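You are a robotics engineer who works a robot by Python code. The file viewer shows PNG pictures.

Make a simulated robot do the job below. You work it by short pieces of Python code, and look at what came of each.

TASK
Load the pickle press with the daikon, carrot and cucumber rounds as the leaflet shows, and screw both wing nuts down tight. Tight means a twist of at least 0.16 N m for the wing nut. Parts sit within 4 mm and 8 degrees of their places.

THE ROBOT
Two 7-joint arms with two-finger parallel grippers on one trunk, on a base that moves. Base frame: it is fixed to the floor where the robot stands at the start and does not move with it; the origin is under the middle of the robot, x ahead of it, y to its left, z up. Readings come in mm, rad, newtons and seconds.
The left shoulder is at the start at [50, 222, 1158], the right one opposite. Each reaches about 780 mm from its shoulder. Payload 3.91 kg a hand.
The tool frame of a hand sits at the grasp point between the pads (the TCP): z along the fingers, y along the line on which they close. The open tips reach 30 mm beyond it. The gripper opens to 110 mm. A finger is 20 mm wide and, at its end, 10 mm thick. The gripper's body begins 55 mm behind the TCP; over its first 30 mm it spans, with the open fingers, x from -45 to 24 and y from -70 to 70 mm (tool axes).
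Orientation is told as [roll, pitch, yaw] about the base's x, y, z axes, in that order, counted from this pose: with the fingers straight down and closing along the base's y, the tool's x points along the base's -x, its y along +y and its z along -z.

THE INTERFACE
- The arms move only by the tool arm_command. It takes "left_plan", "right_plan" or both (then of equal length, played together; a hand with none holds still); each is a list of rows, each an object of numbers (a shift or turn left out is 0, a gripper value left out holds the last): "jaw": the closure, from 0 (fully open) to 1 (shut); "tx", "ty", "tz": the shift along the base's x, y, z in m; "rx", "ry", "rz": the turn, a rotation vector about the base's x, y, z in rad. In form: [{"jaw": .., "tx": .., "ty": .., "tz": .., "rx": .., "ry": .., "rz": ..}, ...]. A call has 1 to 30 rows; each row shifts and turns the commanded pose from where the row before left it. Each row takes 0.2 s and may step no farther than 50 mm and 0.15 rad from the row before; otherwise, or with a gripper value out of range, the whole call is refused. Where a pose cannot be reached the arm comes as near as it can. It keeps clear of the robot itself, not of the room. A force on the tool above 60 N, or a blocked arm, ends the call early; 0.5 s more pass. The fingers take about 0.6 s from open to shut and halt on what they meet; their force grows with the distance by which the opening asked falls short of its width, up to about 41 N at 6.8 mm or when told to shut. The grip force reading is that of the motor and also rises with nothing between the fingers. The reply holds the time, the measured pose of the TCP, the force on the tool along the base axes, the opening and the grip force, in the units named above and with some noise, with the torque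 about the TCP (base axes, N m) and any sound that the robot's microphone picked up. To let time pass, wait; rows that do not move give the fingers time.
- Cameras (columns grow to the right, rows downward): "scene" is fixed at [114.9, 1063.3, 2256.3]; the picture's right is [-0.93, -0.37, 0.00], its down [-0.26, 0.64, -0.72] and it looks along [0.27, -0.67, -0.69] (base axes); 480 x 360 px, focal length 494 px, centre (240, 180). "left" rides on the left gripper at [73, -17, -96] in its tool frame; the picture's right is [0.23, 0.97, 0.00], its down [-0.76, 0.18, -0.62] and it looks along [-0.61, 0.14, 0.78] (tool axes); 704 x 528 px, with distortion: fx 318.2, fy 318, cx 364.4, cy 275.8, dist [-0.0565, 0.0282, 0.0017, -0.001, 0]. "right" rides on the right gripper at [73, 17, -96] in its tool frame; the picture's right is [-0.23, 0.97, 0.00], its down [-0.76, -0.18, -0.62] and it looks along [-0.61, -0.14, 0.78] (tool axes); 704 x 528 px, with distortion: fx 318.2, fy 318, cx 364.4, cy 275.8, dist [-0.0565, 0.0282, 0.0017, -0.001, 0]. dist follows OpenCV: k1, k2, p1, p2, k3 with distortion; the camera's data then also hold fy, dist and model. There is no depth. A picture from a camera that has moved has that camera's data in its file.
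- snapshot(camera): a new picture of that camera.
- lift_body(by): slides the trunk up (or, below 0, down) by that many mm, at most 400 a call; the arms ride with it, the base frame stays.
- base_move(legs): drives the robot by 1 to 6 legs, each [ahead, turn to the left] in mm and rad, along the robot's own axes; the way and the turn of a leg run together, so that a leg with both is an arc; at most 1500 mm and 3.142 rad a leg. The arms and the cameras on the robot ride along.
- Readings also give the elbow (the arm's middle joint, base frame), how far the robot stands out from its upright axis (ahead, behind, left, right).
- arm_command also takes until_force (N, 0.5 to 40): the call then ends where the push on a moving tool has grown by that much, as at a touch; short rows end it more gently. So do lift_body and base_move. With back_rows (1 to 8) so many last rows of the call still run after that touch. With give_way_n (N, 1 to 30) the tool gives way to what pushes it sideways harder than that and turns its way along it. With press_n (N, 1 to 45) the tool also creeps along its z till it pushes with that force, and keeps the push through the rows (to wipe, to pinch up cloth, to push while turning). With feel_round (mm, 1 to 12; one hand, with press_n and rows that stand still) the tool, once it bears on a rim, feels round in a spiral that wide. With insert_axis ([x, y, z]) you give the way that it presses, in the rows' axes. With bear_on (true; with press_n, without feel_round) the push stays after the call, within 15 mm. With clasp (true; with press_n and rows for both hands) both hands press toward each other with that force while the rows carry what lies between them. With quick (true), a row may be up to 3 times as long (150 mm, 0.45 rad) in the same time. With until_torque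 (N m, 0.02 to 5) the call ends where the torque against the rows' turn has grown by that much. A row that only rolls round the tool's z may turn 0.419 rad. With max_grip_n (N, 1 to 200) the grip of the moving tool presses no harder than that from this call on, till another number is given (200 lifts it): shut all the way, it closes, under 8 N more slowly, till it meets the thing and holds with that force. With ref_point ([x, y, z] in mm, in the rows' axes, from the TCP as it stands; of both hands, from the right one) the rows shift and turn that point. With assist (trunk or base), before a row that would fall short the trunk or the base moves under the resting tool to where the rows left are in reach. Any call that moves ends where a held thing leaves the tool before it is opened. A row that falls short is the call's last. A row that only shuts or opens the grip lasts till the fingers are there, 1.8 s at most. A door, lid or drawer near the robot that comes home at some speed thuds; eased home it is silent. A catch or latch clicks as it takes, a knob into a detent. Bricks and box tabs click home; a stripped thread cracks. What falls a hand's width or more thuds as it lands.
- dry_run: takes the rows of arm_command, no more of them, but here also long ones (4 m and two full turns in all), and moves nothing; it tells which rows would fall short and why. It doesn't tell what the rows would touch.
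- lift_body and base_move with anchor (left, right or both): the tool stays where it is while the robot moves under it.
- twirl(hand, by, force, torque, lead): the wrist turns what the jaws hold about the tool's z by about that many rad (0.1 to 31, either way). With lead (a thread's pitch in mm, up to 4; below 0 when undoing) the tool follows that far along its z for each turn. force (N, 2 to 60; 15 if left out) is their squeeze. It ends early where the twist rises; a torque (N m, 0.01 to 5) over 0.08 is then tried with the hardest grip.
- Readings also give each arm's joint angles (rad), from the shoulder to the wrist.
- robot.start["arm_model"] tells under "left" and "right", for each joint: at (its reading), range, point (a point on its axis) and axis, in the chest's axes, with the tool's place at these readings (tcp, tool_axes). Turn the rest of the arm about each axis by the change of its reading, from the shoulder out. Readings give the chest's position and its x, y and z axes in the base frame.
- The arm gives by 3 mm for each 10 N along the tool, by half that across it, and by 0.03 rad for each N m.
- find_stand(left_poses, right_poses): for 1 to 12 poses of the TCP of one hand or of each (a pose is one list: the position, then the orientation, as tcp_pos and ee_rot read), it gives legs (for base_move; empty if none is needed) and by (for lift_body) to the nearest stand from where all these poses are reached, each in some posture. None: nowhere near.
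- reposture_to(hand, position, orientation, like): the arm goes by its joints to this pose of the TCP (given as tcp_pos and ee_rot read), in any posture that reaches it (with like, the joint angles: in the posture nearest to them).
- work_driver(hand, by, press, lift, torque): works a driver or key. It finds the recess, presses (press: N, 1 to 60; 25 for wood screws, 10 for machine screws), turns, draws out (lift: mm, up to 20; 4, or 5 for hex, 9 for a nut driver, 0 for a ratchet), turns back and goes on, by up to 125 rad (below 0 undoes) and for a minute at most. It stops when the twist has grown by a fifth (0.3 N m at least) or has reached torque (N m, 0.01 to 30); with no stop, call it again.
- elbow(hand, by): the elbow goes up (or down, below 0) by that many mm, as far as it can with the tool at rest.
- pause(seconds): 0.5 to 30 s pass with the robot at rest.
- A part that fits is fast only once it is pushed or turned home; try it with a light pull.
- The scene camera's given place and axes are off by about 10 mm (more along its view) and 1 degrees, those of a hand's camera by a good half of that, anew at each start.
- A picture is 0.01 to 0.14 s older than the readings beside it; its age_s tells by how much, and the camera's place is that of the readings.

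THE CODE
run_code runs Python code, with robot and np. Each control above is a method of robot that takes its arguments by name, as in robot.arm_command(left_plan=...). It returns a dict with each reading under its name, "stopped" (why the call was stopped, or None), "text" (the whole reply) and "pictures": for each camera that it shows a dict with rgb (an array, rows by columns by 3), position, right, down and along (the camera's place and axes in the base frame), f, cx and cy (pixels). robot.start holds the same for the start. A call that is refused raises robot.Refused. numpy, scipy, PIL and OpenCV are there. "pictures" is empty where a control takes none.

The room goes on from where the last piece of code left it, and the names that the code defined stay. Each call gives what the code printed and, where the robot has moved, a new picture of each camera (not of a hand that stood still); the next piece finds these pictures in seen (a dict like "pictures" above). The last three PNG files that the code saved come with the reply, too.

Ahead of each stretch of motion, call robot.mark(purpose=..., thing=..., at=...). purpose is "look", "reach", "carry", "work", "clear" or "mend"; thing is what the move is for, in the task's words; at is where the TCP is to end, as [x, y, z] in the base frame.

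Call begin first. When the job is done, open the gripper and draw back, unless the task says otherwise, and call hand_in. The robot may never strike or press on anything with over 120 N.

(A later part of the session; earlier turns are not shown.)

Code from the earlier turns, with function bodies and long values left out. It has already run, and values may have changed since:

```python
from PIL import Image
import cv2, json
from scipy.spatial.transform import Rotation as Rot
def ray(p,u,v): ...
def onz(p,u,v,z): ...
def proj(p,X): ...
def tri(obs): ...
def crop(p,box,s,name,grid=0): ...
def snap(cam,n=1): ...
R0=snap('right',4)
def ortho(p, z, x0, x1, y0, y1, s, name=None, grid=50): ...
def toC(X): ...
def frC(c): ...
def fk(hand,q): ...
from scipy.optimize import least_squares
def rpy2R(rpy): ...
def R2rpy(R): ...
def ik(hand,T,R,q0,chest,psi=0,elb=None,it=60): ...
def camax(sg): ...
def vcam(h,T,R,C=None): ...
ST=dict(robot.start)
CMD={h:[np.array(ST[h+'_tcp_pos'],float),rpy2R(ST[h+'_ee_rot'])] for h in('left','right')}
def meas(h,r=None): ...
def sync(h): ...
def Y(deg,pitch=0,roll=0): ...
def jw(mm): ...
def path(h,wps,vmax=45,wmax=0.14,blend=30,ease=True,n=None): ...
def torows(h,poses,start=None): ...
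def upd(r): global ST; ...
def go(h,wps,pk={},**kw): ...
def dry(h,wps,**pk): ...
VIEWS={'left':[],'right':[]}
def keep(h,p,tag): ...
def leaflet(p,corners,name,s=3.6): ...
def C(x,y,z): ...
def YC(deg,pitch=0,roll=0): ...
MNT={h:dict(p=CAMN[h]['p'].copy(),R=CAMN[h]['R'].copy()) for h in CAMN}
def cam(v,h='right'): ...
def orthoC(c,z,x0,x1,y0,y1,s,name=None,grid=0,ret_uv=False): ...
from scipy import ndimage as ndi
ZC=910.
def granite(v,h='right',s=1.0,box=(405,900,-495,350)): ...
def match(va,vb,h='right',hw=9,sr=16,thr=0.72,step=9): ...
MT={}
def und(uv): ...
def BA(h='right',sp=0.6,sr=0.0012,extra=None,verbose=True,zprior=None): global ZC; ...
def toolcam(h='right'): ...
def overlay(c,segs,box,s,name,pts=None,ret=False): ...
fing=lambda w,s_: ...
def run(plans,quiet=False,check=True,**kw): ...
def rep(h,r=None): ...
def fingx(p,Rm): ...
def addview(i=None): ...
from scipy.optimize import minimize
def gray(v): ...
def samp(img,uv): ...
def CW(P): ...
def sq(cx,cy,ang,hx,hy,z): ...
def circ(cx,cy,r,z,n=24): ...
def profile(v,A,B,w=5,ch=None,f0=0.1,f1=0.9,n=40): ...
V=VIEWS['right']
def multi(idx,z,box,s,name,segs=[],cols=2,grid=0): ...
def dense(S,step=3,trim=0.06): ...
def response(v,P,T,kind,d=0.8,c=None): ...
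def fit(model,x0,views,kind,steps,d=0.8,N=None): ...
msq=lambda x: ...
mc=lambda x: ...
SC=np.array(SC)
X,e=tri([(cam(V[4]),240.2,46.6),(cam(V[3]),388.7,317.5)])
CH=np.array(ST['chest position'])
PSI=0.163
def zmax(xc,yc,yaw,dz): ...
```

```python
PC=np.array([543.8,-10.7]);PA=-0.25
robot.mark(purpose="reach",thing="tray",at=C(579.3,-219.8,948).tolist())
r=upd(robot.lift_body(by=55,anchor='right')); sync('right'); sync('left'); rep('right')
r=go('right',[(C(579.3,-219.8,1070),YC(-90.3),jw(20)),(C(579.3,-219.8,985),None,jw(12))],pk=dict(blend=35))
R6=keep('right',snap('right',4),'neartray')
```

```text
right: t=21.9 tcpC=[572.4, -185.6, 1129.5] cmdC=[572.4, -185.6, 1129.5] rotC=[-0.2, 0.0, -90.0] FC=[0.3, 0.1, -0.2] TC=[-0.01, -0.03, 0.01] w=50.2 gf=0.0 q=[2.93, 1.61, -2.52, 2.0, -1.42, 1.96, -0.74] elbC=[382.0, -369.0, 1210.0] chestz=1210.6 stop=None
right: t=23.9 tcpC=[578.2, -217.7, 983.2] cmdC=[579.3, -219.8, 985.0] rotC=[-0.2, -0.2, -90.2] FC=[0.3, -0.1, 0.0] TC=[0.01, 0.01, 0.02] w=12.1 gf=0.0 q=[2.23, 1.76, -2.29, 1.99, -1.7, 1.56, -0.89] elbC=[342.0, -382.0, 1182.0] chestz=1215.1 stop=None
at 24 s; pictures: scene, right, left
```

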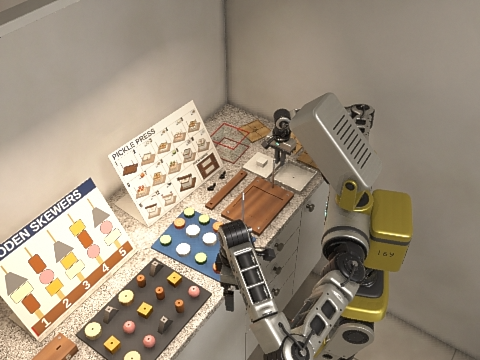

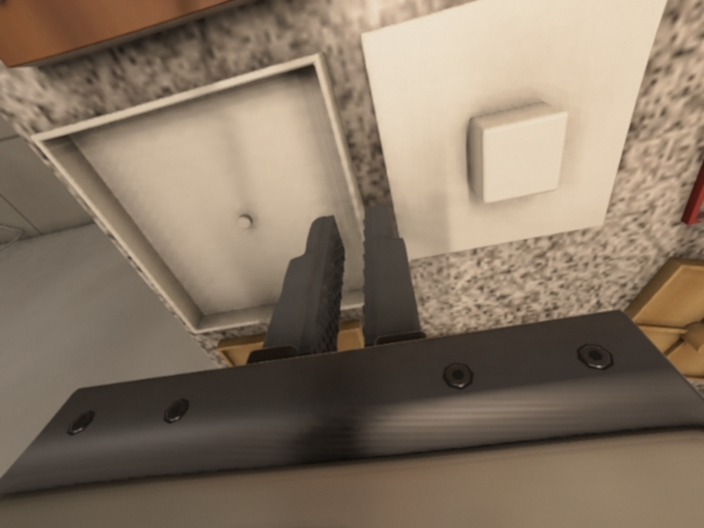

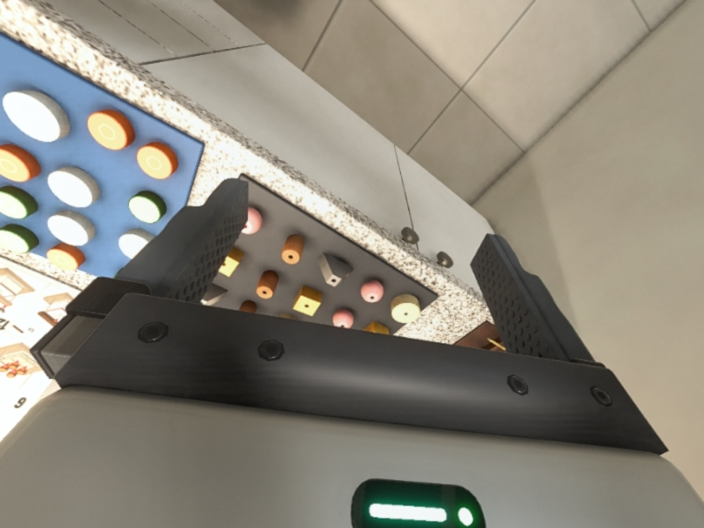

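```python
addview(); BA(extra=fingx,verbose=False); print(R6['dT'],np.degrees(R6['dR']))
V=VIEWS['right']
xt,s_=fit(msq,[513,-219.6,-.3,66.1,930],[V[5],V[4],V[3],V[2]],'ridge',[1,1,.5,1,1.5]);print(xt,s_)
print(fit(msq,xt,[V[5]],'ridge',[1,1,.5,0,0],d=1.3))
overlay(cam(R6),[(CW(sq(*xt[:3],xt[3]+1.4,xt[3]+1.4,xt[4])),(0,255,0)),(CW(sq(*xt[:3],xt[3]-1.4,xt[3]-1.4,xt[4])),(0,255,0)),(CW(sq(*xt[:3],xt[3]-1.4,xt[3]-1.4,914)),(0,0,255)),(CW(circ(*xt[:2],3,918)),(255,0,0))],(0,0,704,350),2.2,'a.png')
```

```text
{(0, 5): 127, (1, 5): 19, (2, 5): 148, (3, 5): 62, (4, 5): 165}
mount dp [-4.85  3.19  3.25] +- [0.28 0.25 0.47] dr deg [-0.06  0.38 -0.33] +- [0.03 0.03 0.1 ] ZC 909.79 +- 0.72
[ 0.49 -0.77  0.66] [-0.   -0.06 -0.03]
[ 512.72 -219.04   -0.21   66.17  929.59] 37.7
(array([ 512.76, -219.05,   -0.17,   66.17,  929.59]), np.float32(37.6))
at 24 s; pictures: a.png
```

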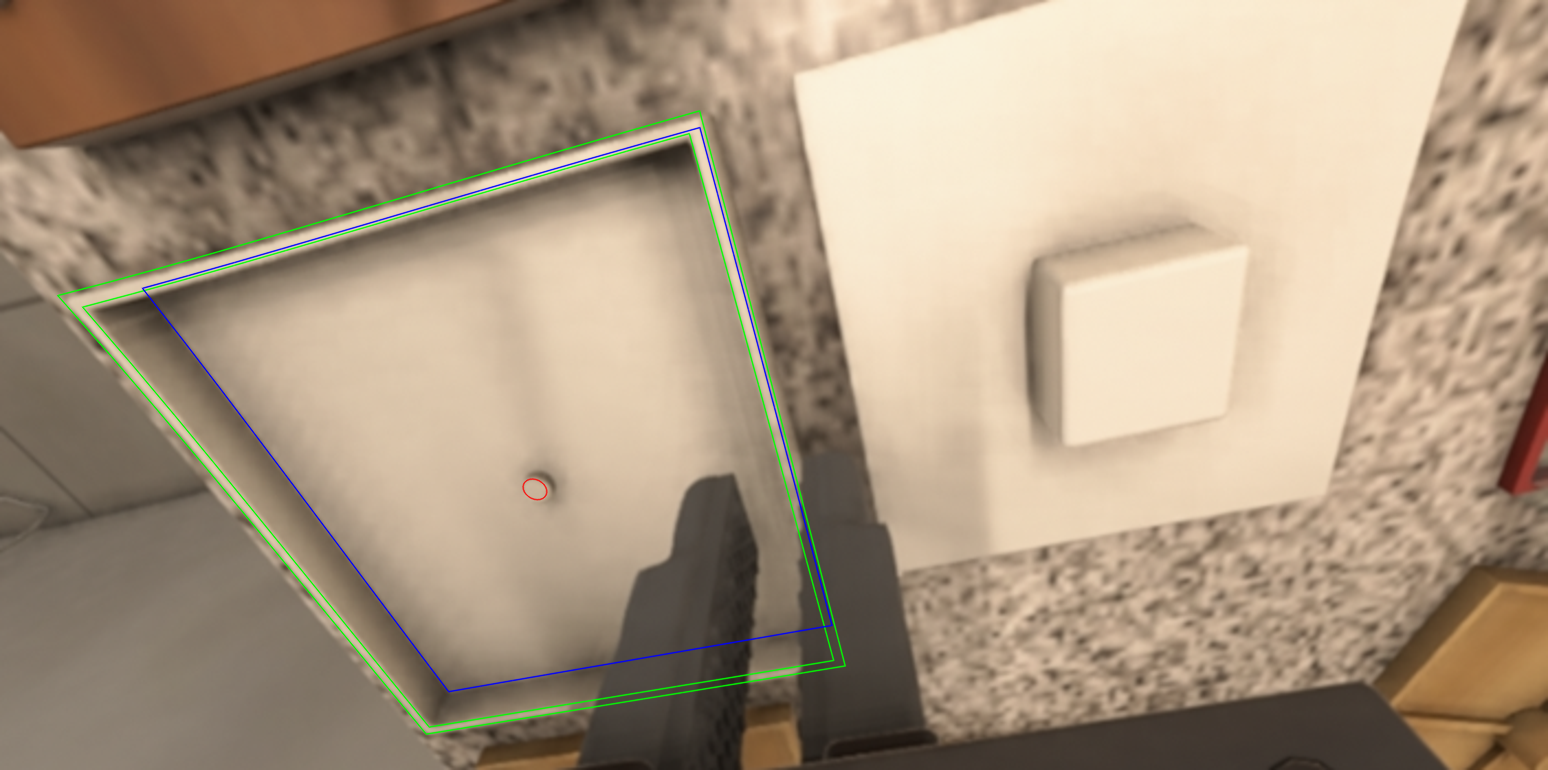

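```python
def syncv(v,h='right'):
    CMD[h]=[v['tcp']+v.get('dT',0),Rot.from_rotvec(v.get('dR',np.zeros(3))).as_matrix()@v['Rt']]
def grip(h,mm=0,n=1,**kw):
    p,R=CMD[h]; return run({h:[(p,R,jw(mm))]*n},check=False,**kw)
syncv(R6)
r=go('right',[(C(578.9,-219.1,947.5),YC(-90.2),jw(8))],pk=dict(vmax=15))
r=grip('right',0)
R7=keep('right',snap('right',3),'traygrip')
```

```text
right: t=25.2 tcpC=[578.9, -221.1, 949.9] cmdC=[578.9, -219.1, 947.5] rotC=[0.5, 0.1, -90.3] FC=[-0.6, -0.1, 3.7] TC=[-0.02, -0.05, -0.01] w=8.8 gf=0.1 q=[2.01, 1.72, -2.22, 1.97, -1.72, 1.4, -0.89] elbC=[345.0, -381.0, 1191.0] chestz=1213.8 stop=None
right: t=25.8 tcpC=[578.8, -221.2, 950.0] cmdC=[578.9, -219.1, 947.5] rotC=[0.3, 0.2, -90.3] FC=[0.5, 1.0, 6.3] TC=[-0.14, -0.03, -0.04] w=2.2 gf=40.7 q=[2.01, 1.72, -2.22, 1.97, -1.71, 1.4, -0.9] elbC=[345.0, -381.0, 1191.0] chestz=1213.8 stop=None
at 26 s; pictures: scene, right
```

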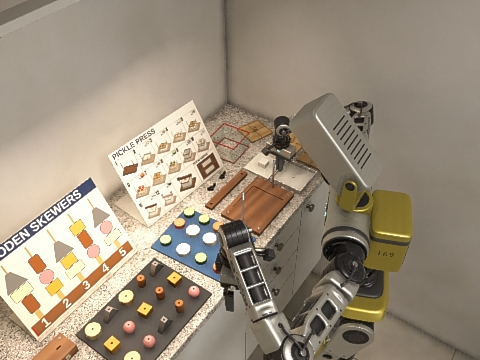

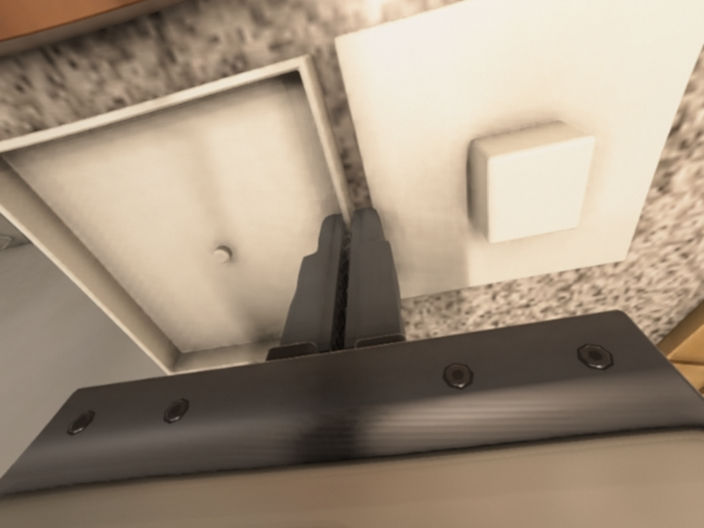

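```python
robot.mark(purpose="carry",thing="tray",at=C(610,-12.5,963).tolist())
r=go('right',[(C(580,-220,990),),(C(700,-207,1015),),(C(700,-13,1015),),(C(610,-12,1000),),(C(610,-12,978),)],pk=dict(blend=28,vmax=38))
R8=keep('right',snap('right',4),'trayoverbase')
```

```text
right: t=29.0 tcpC=[611.9, -15.3, 979.5] cmdC=[610.0, -12.0, 978.0] rotC=[0.2, 0.1, -90.4] FC=[-0.3, 0.0, -1.1] TC=[-0.01, -0.02, -0.02] w=2.2 gf=40.7 q=[1.84, 1.04, -2.06, 1.9, -1.53, 1.28, -0.35] elbC=[496.0, -266.0, 1251.0] chestz=1213.5 stop=None
at 29 s; pictures: scene, right
```

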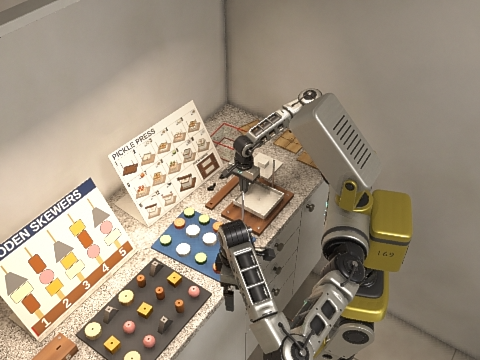

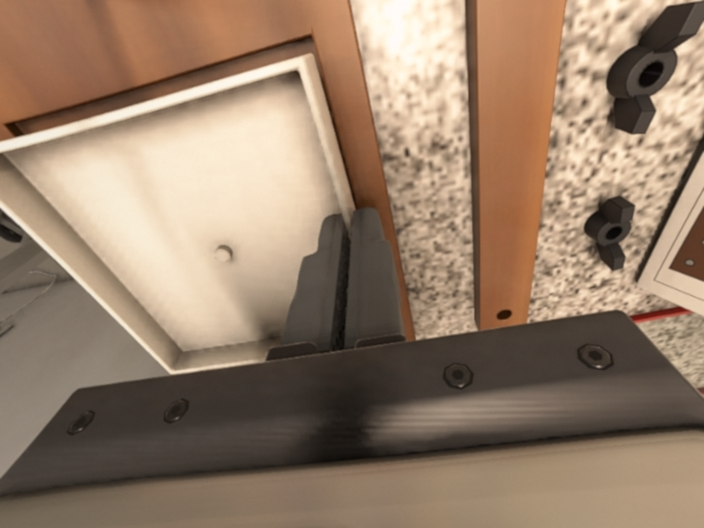

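```python
def locate(v,refs=None,sp=0.6,sr=0.0012,h='right',store=True):
    """refine this view's hand pose against earlier views by the granite"""
    V=VIEWS[h];j=[i for i,w in enumerate(V) if w is v][0];Xs=[];Us=[]
    for i in (refs if refs is not None else REFS):
        if i==j: continue
        m=match(V[i],v,sr=5)
        if len(m)<4: continue
        if store and len(m)>=6: MT[i,j]=m
        c=cam(V[i]);d=und(m[:,:2])@np.array([c['right'],c['down'],c['along']]);Xs.append(c['position']+d*((ZC-c['position'][2])/d[:,2:]));Us.append(und(m[:,2:4]))
    if not Xs: print('no granite');return
    Xs=np.vstack(Xs);Us=np.vstack(Us);w=min(1,np.sqrt(40/len(Xs)))
    def e(x):
        R=Rot.from_rotvec(x[3:]).as_matrix()@v['Rt'];o=v['tcp']+x[:3]+R@MNT[h]['p'];d=Us@(R@MNT[h]['R']).T
        return (o+d*((ZC-o[2])/d[:,2:])-Xs)[:,:2]
    def f(x):
        r_=e(x)/0.3;s2=(r_**2).sum(1,keepdims=True)+1e-12
        return np.r_[(w*r_*np.sqrt(2*np.log1p(s2/2)/s2)).ravel(),x[:3]/sp,x[3:]/sr]
    x=least_squares(f,np.zeros(6),x_scale=[1,1,1,.003,.003,.003]).x;v['dT']=x[:3];v['dR']=x[3:]
    print('located',len(Xs),'dT C',toC(x[:3]),'dR',np.degrees(x[3:]),'res',np.median(np.linalg.norm(e(x),axis=1)).round(2))
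REFS=[1,2,3,4]
locate(R7,[2,4,5]);locate(R8)
def sq6(x,h):
    S=sq(0,0,0,h,h,0);return S@Rot.from_euler('xyz',np.radians([x[4],x[5],x[2]])).as_matrix().T+[x[0],x[1],x[3]]
for v,x0 in ((R7,[512.7,-219,-.2,929.6,0,0]),(R8,[545.7,-13.2,-.3,959,0,0])):
    x,s_=fit(lambda x:[sq6(x,66.17)],x0,[v],'ridge',[1,1,.5,1,.5,.5],d=1.6);print(x,s_,'rel TCP',x[[0,1,3]]-toC(v['tcp']+v['dT']))
xh=x
overlay(cam(R8),[(CW(sq6(xh,67.3)),(0,255,0)),(CW(sq6(xh,65)),(0,255,0)),(CW(sq(*PC,PA,69,69,927)),(0,0,255)),(CW(sq(*PC,PA,85,120,927)),(0,0,255))],(0,0,704,400),2.2,'a.png')
```

```text
located 234 dT C [0.44 1.59 0.11] dR [ 0.04 -0.02  0.09] res 0.31
located 225 dT C [-0.67  0.92 -0.13] dR [-0.02  0.03  0.04] res 0.2
[ 513.17 -219.09   -0.11  930.41    0.1    -1.03] 39.2 rel TCP [-66.07   0.5  -19.7 ]
[545.1  -13.74  -0.16 959.24  -0.42  -1.44] 41.7 rel TCP [-66.09   0.63 -20.13]
at 29 s; pictures: a.png
```

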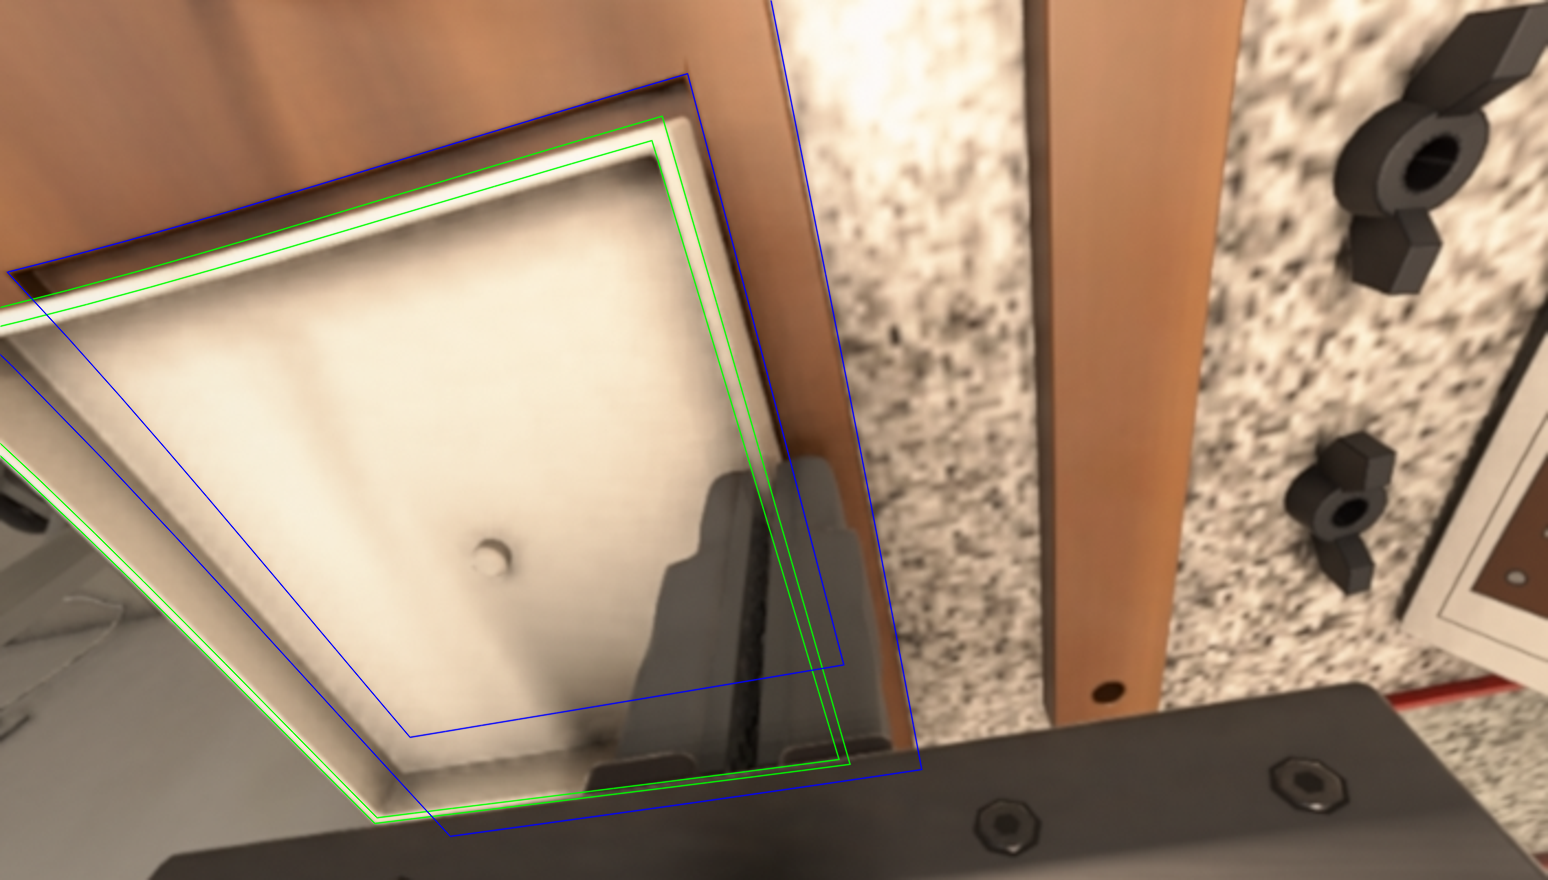

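```python
def rel(h,d,yaw=0,jaw=None,n=None,vmax=12,pitchv=None,**kw):
    p,R=CMD[h]; R2=Rot.from_rotvec([0,0,np.radians(yaw)]).as_matrix()@R
    if pitchv is not None: R2=Rot.from_rotvec(frC(np.radians(pitchv))).as_matrix()@R2
    return go(h,[(p+C(*d),R2,jaw)],pk=dict(vmax=vmax,n=n,ease=False),**kw)
def look(tag,n=3,loc=True,refs=None):
    v=keep('right',snap('right',n),tag)
    if loc: locate(v,refs)
    return v
r=rel('right',(-1.3,3.0,-8),n=2)
R9=look('tray2')
x,s_=fit(lambda x:[sq6(x,66.17)],xh+[-1.3,3,0,-8,0,0],[R9],'ridge',[1,1,.5,1,.5,.5],d=1.6);print(x,s_,'TCP',toC(R9['tcp']+R9['dT']))
```

```text
right: t=29.6 tcpC=[609.1, -12.0, 971.4] cmdC=[608.7, -9.0, 970.0] rotC=[0.2, 0.1, -90.3] FC=[0.8, -0.4, -2.0] TC=[-0.03, -0.07, 0.01] w=2.2 gf=41.0 q=[1.85, 1.02, -2.1, 1.9, -1.53, 1.25, -0.34] elbC=[496.0, -265.0, 1247.0] chestz=1213.1 stop=None
located 186 dT C [-0.01  0.74  0.31] dR [-0.03  0.04 -0.01] res 0.19
[543.08 -10.7   -0.09 951.71  -0.31  -1.4 ] 41.5 TCP [609.13 -11.29 971.71]
at 30 s; pictures: scene, right
```

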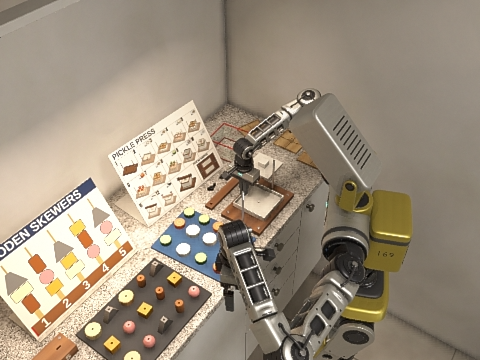

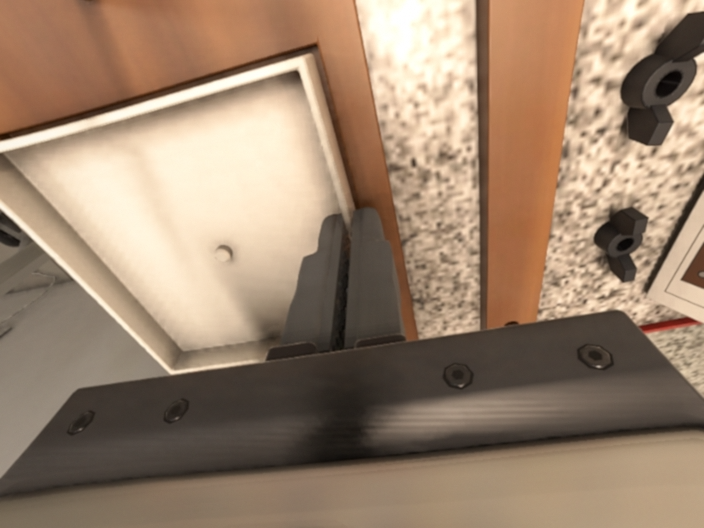

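```python
p,R=CMD['right']
r=run({'right':[(p+C(0.6,0,-3),R,1)]+[(p+C(0.6,0,-3-2*k),R,1) for k in range(1,6)]},until_force=5)
R10=look('traydown')
x,s_=fit(lambda x:[sq6(x,66.17)],x+[0.6,0,0,toC(R10['tcp'])[2]-971.5,0,0],[R10],'ridge',[1,1,.5,1,.5,.5],d=1.6);print(x,s_,'TCP',toC(R10['tcp']+R10['dT']))
```

```text
right: t=31.4 tcpC=[610.5, -10.1, 963.2] cmdC=[610.5, -10.1, 963.2] rotC=[0.1, 0.1, -90.3] FC=[-0.6, -0.2, 0.8] TC=[0.09, 0.01, 0.03] w=2.2 gf=41.3 q=[1.83, 1.02, -2.1, 1.89, -1.54, 1.23, -0.34] elbC=[498.0, -261.0, 1248.0] chestz=1213.0 stop=stopped in row 6 (right hand): the force on the tool changed by as much as was asked; the commanded pose now lies on the row's line, as far along as the tool got
   ["stopped in row 6 (right hand): the force on the tool changed by as much as was asked; the commanded pose now lies on the row's line, as far along as the tool got"]
located 170 dT C [-0.97 -0.55  0.18] dR [0.02 0.09 0.  ] res 0.2
[543.48 -10.07  -0.18 943.68  -0.25  -0.96] 40.8 TCP [609.58 -10.7  963.38]
at 31 s; pictures: scene, right
```

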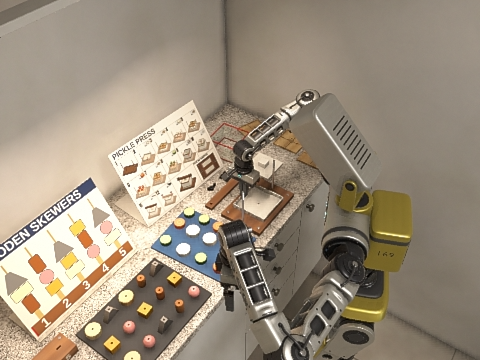

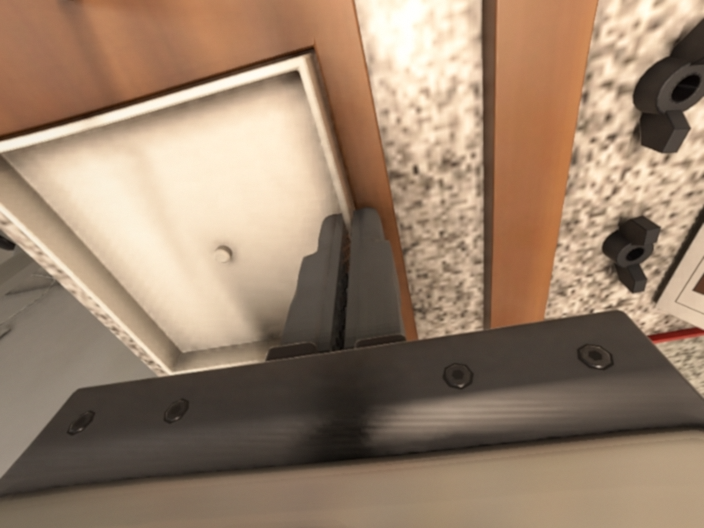

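```python
V=VIEWS['right']
multi([0,2,4],917,(430,900,-490,-290),2.3,'a.png',cols=3)
crop(R0,(110,190,230,280),10,'b.png',10)
```

```text
at 31 s; pictures: a.png, b.png
```

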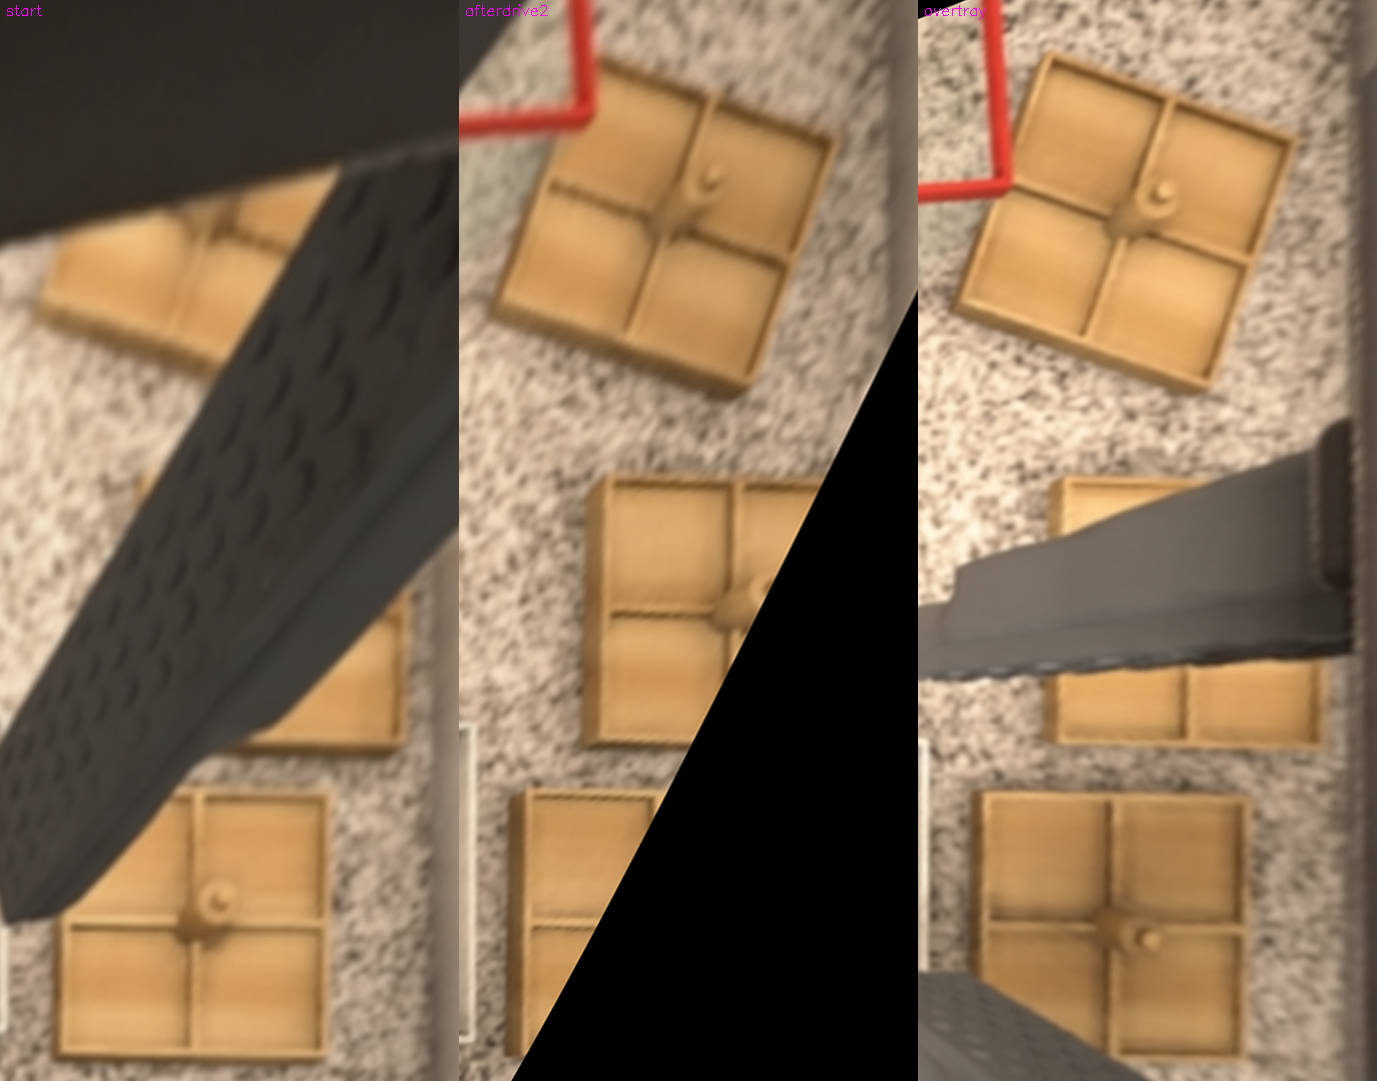

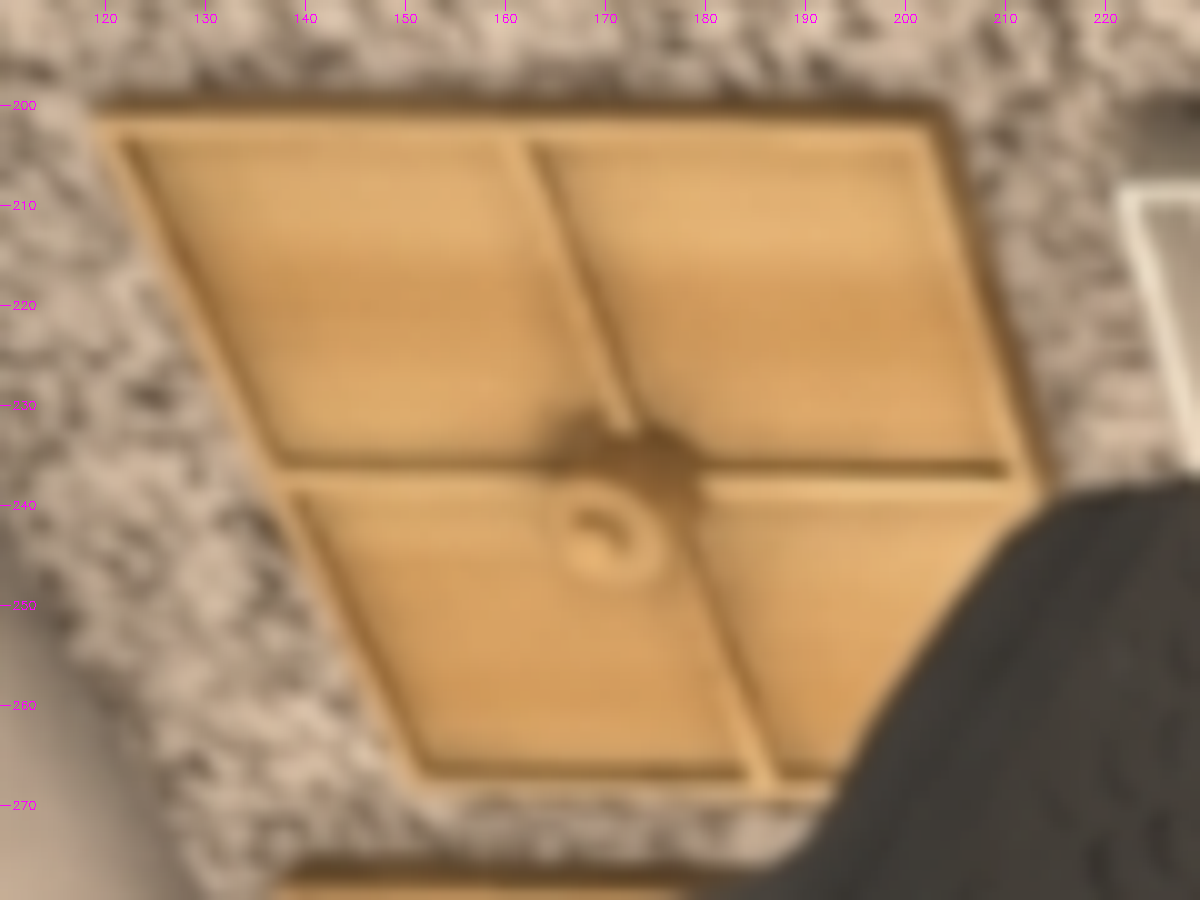

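```python
def matm(x,h=57.3):
    # x: cx,cy,ang,z,(roll,pitch)
    rp=list(x[4:6]) if len(x)>=6 else [0,0]
    R=Rot.from_euler('xyz',np.radians(rp+[x[2]])).as_matrix();o=np.array([x[0],x[1],x[3]])
    L=[sq(0,0,0,h,h,0)]+[np.array([[12*a,12*b,0],[h*a,h*b,0.]]) for a,b in((1,0),(-1,0),(0,1),(0,-1))]
    return [S@R.T+o for S in L]
M1,s_=fit(lambda x:matm(x[:4],x[4]),[498,-374.5,-.3,917,57.3],[V[0],V[4]],'ridge',[1,1,.5,1,.5]);print(M1,s_)
M2,s_=fit(matm,[634,-409,-.5,917],[V[0],V[2],V[4]],'ridge',[1,1,.5,0]);print(M2,s_)
M3,s_=fit(matm,[804,-382,-19.5,917],[V[2],V[4]],'ridge',[1,1,.5,1]);print(M3,s_)
for nm,obs_ in (('peg1',[(V[0],169.3,244.0),(V[4],336.0,304.6)]),('peg3',[(V[4],596.3,266.2),(V[2],76.5,294)])):
    X,e=tri([(cam(v),a,b) for v,a,b in obs_]);print(nm,toC(X),e)
ims=[]
for v,M in ((V[0],M1),(V[4],M1),(V[4],M3),(V[5],M3)):
    c=cam(v);u,w=proj(c,CW([M[0],M[1],925]))[0].round().astype(int)
    ims.append(overlay(c,[(CW(circ(M[0],M[1],9,933)),(0,255,0)),(CW(circ(M[0],M[1],9,914)),(0,0,255)),(CW(circ(M[0],M[1],3.5,938)),(255,0,0))],(u-25,w-25,u+25,w+25),14,None,ret=True))
Image.fromarray(np.vstack([np.hstack(ims[:2]),np.hstack(ims[2:])])).save('a.png')
```

```text
[ 497.99 -373.22   -0.84  920.23   56.37] 140.5
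[ 635.25 -410.27   -1.23  917.  ] 39.2
[ 802.59 -379.05  -19.32  920.71] 137.1
peg1 [ 498.   -372.93  935.81] [0.0, 0.0]
peg3 [ 819.51 -398.57  913.37] [1.1, 1.1]
at 31 s; pictures: a.png
```

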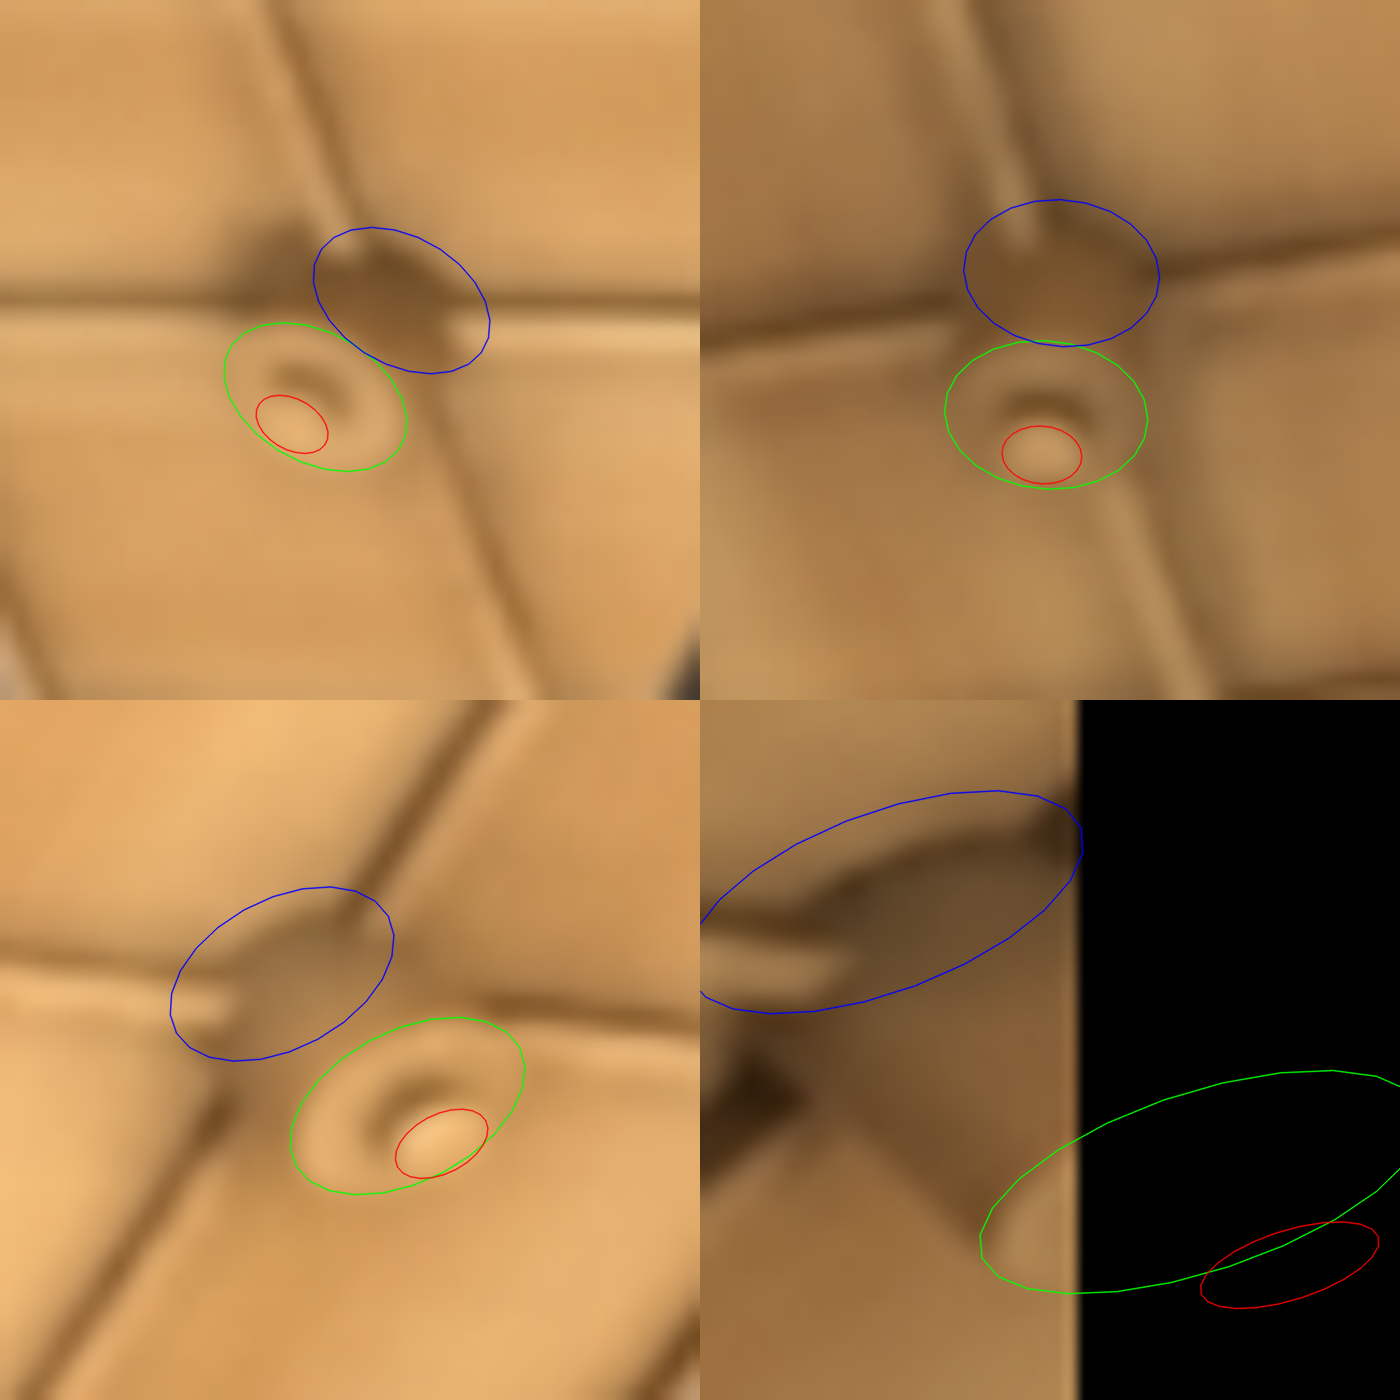

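```python
M1=M1[:4]
syncv(R10)
robot.mark(purpose="clear",thing="tray",at=C(610,-11,1000).tolist())
p,R=CMD['right']
r=run({'right':[(p,R,jw(10))]*2},quiet=True)
robot.mark(purpose="reach",thing="first mat",at=C(M1[0],M1[1],952).tolist())
r=go('right',[(C(612,-11,1000),),(C(645,-60,1035),None,jw(20)),(C(640,-190,1035),YC(-100),jw(34)),(C(M1[0],M1[1]+3,1010),YC(-115)),(C(M1[0],M1[1],966),)],pk=dict(blend=35))
R11=look('mat1',refs=[0,2,4,5])
x,s_=fit(matm,M1,[R11],'ridge',[1,1,.5,1],d=1.6);print(x,s_,'TCP',toC(R11['tcp']+R11['dT']))
```

```text
right: t=35.2 tcpC=[498.8, -375.1, 962.6] cmdC=[498.0, -373.2, 966.0] rotC=[0.0, 0.2, -114.8] FC=[0.4, -0.0, -0.8] TC=[0.0, 0.03, 0.03] w=34.2 gf=0.2 q=[1.87, 2.19, -1.89, 1.89, -1.75, 1.56, -1.02] elbC=[210.0, -393.0, 1159.0] chestz=1211.6 stop=None
located 65 dT C [0.86 2.27 0.7 ] dR [ 0.06 -0.01  0.03] res 0.16
[ 497.67 -373.8    -0.99  916.59] 148.6 TCP [ 499.7  -372.83  963.3 ]
at 35 s; pictures: scene, right
```

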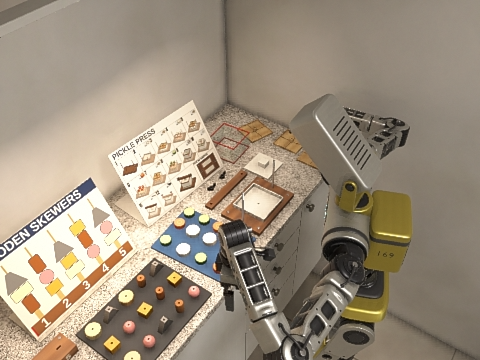

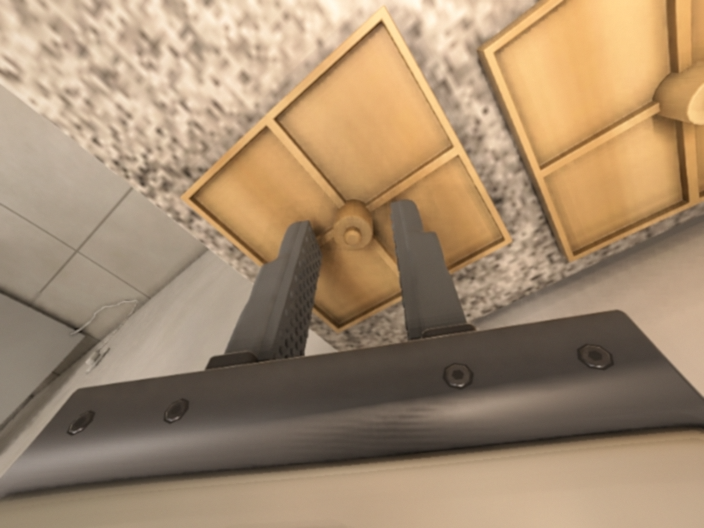

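```python
x,s_=fit(lambda x:matm(x[:4],x[4]),[497.8,-373.5,-.9,919,56.4],[V[0],V[4],R11],'ridge',[1,1,.5,1,.5],d=1.1);print(x,s_)
HM=x[4]
def matlines(x,h,w=1.5):
    R=Rot.from_euler('xyz',np.radians((list(x[4:6]) if len(x)>=6 else [0,0])+[x[2]])).as_matrix();o=np.array([x[0],x[1],x[3]])
    L=[sq(0,0,0,h+w,h+w,0)]+[sq(a*h/2,b*h/2,0,h/2-w,h/2-w,0) for a in(1,-1) for b in (1,-1)]
    return [CW(S@R.T+o) for S in L]
overlay(cam(R11),[(S,(0,255,0)) for S in matlines(x[:4],HM)]+[(CW(circ(x[0],x[1],9,933)),(0,0,255)),(CW(circ(x[0],x[1],3.5,937)),(255,0,0))],(170,0,540,345),4,'a.png')
```

```text
[ 498.64 -374.36   -1.21  919.52   56.11] 141.9
at 35 s; pictures: a.png
```

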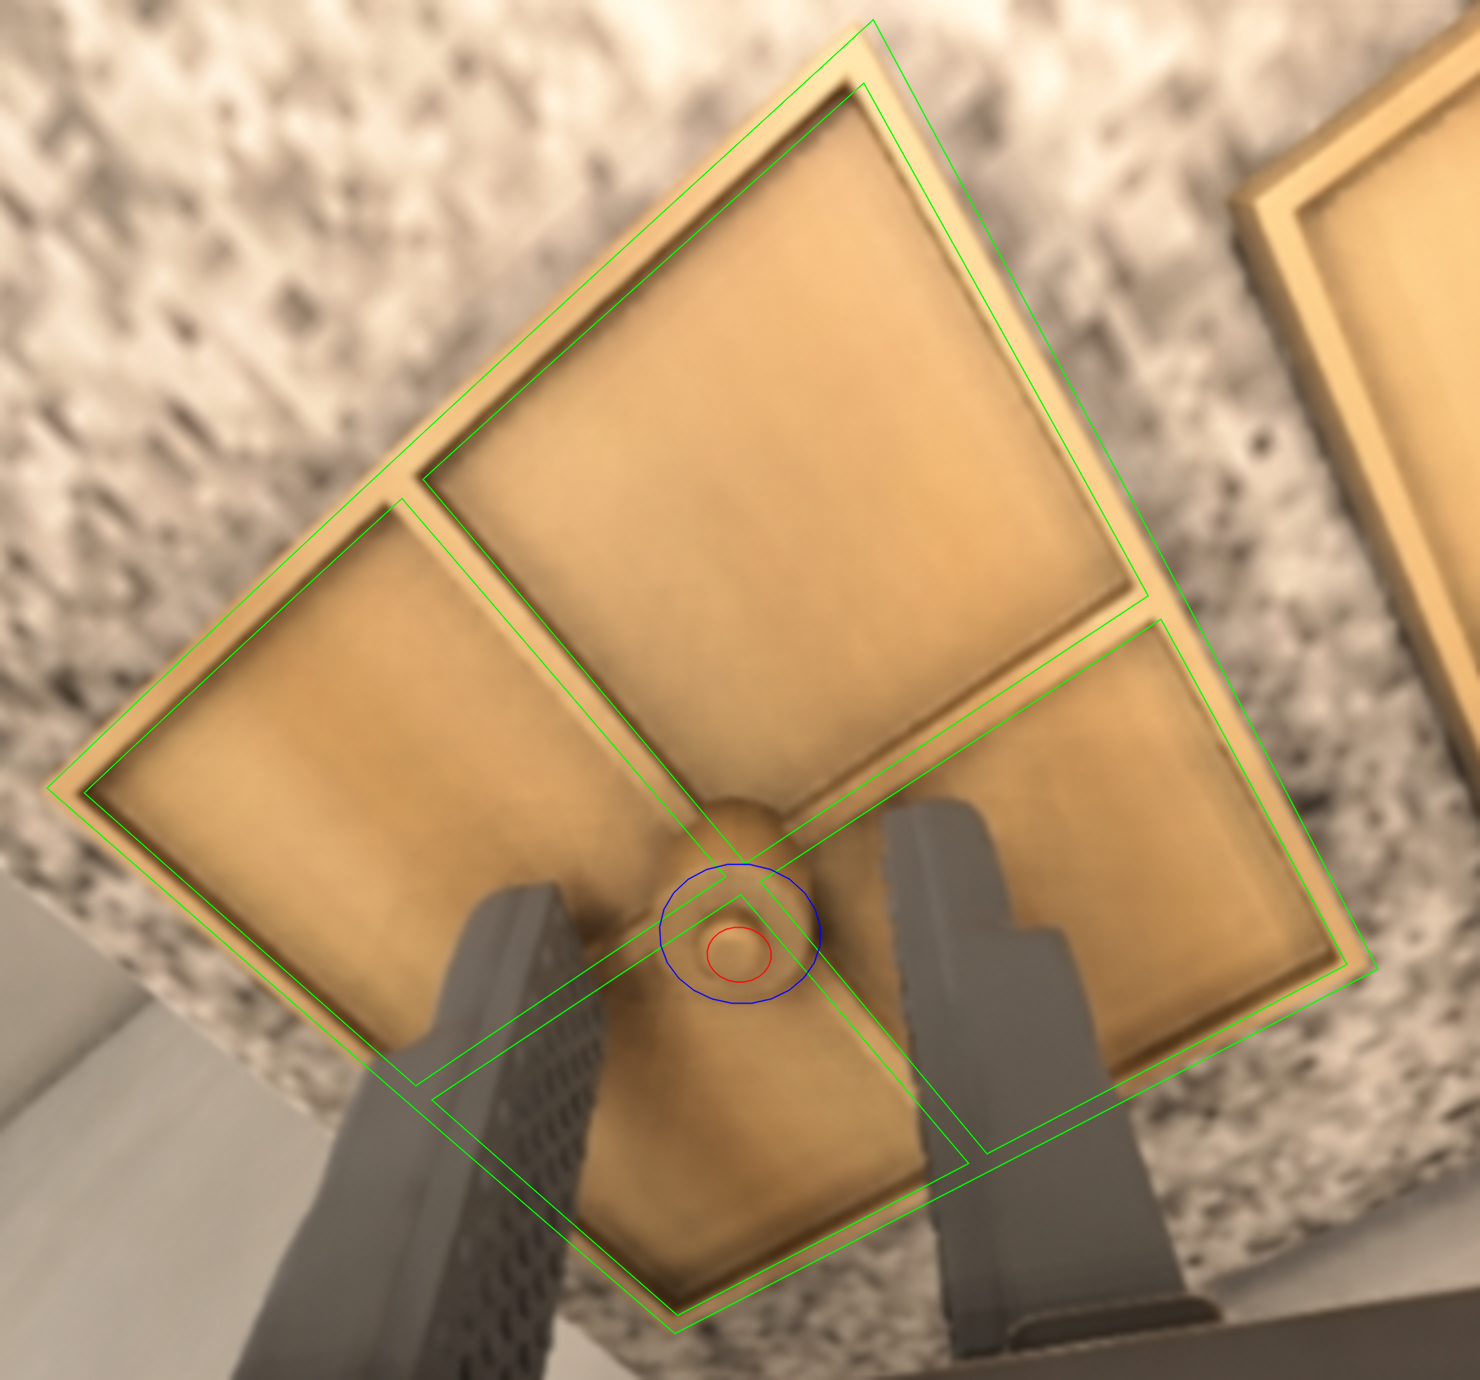

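```python
def lg(v):
    if '_l' not in v: v['_l']=np.log(cv2.GaussianBlur(v['rgb'].astype(np.float32).mean(2),(0,0),0.5)+5)
    return v['_l']
def fingmask(v):
    if '_m' not in v:
        a=cv2.GaussianBlur(v['rgb'].astype(np.float32),(0,0),1.5);sat=(a.max(2)-a.min(2))/(a.max(2)+1)
        m=(sat<0.24)&(a.max(2)<125);m[:170]=False
        m=ndi.binary_opening(m,iterations=2);uu,vv=np.meshgrid(np.arange(704),np.arange(528));m|=vv>(388-(uu-80)*0.143)
        v['_m']=ndi.binary_dilation(m,iterations=3)
    return v['_m']
def nmfit(f,x0,steps):
    x0=np.array(x0,float);steps=np.array(steps,float);free=steps>0;k=free.sum();z=np.zeros(k)
    def full(z): x=x0.copy();x[free]+=z*steps[free];return x
    for sc in (1,0.6,0.3): z=minimize(lambda z:-f(full(z)),z,method='Nelder-Mead',options=dict(initial_simplex=np.vstack([z,z+sc*np.eye(k)]),xatol=0.02,fatol=1e-5,maxfev=1500)).x
    return full(z),round(float(f(full(z))),4)
def bandfit(model,x0,views,steps,w=1.5,N=30,chan=None):
    cs=[cam(v) for v in views]; ff=np.linspace(.04,.96,N)[:,None]
    def PT(x):
        Ls=model(x);A=np.vstack([S[:-1] for S in Ls]);B=np.vstack([S[1:] for S in Ls]);L=np.linalg.norm(B-A,axis=1)
        P=(A[:,None]+ff[None]*(B-A)[:,None]).reshape(-1,3);T=np.repeat((B-A)/L[:,None],N,0);return P,np.c_[-T[:,1],T[:,0],0*T[:,0]],np.repeat(L,N)
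    P,Nn,W=PT(np.array(x0,float));oks=[]
    for v,c in zip(views,cs):
        uv=proj(c,CW(P));ok=(uv[:,0]>8)&(uv[:,0]<695)&(uv[:,1]>8)&(uv[:,1]<520);ui=np.clip(uv.round().astype(int),0,[703,527]);oks.append(ok&~fingmask(v)[ui[:,1],ui[:,0]])
    offs=np.array([-w-.7,-w+.6,w-.6,w+.7]);cf=np.array([-1,1,1,-1.])
    def f(x):
        P,Nn,W=PT(x);t=0
        for v,c,ok in zip(views,cs,oks):
            Q=(P[ok][None]+offs[:,None,None]*Nn[ok][None]).reshape(-1,3);g=samp(chan(v) if chan else lg(v),proj(c,CW(Q))).reshape(4,-1)
            t+=(0.3*np.tanh((g[1]-g[0])/0.3)+0.3*np.tanh((g[2]-g[3])/0.3))@W[ok]/W.sum()
        return t
    return nmfit(f,x0,steps)
x,s_=bandfit(lambda x:matm(x[:4],x[4]),[497.8,-373.5,-.9,918.5,56.5],[V[0],V[4],R11],[1,1,.5,1,.5]);print(x,s_)
HM=x[4];M1=x[:4]
for v in (V[0],V[4],R11): print(bandfit(lambda x:matm(x,HM),M1,[v],[1,1,.5,1]))
overlay(cam(R11),[(S,(0,255,0)) for S in matlines(x[:4],HM)]+[(CW(circ(x[0],x[1],9,932)),(0,0,255)),(CW(circ(x[0],x[1],3.5,936)),(255,0,0))],(170,0,540,345),3.4,'a.png')
```

```text
[ 497.96 -373.63   -0.9   919.65   56.22] 0.5756
(array([ 496.89, -372.44,   -0.87,  921.5 ]), 0.1286)
(array([ 497.97, -372.9 ,   -0.94,  920.46]), 0.1482)
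(array([ 497.98, -373.68,   -0.89,  919.42]), 0.3039)
at 35 s; pictures: a.png
```

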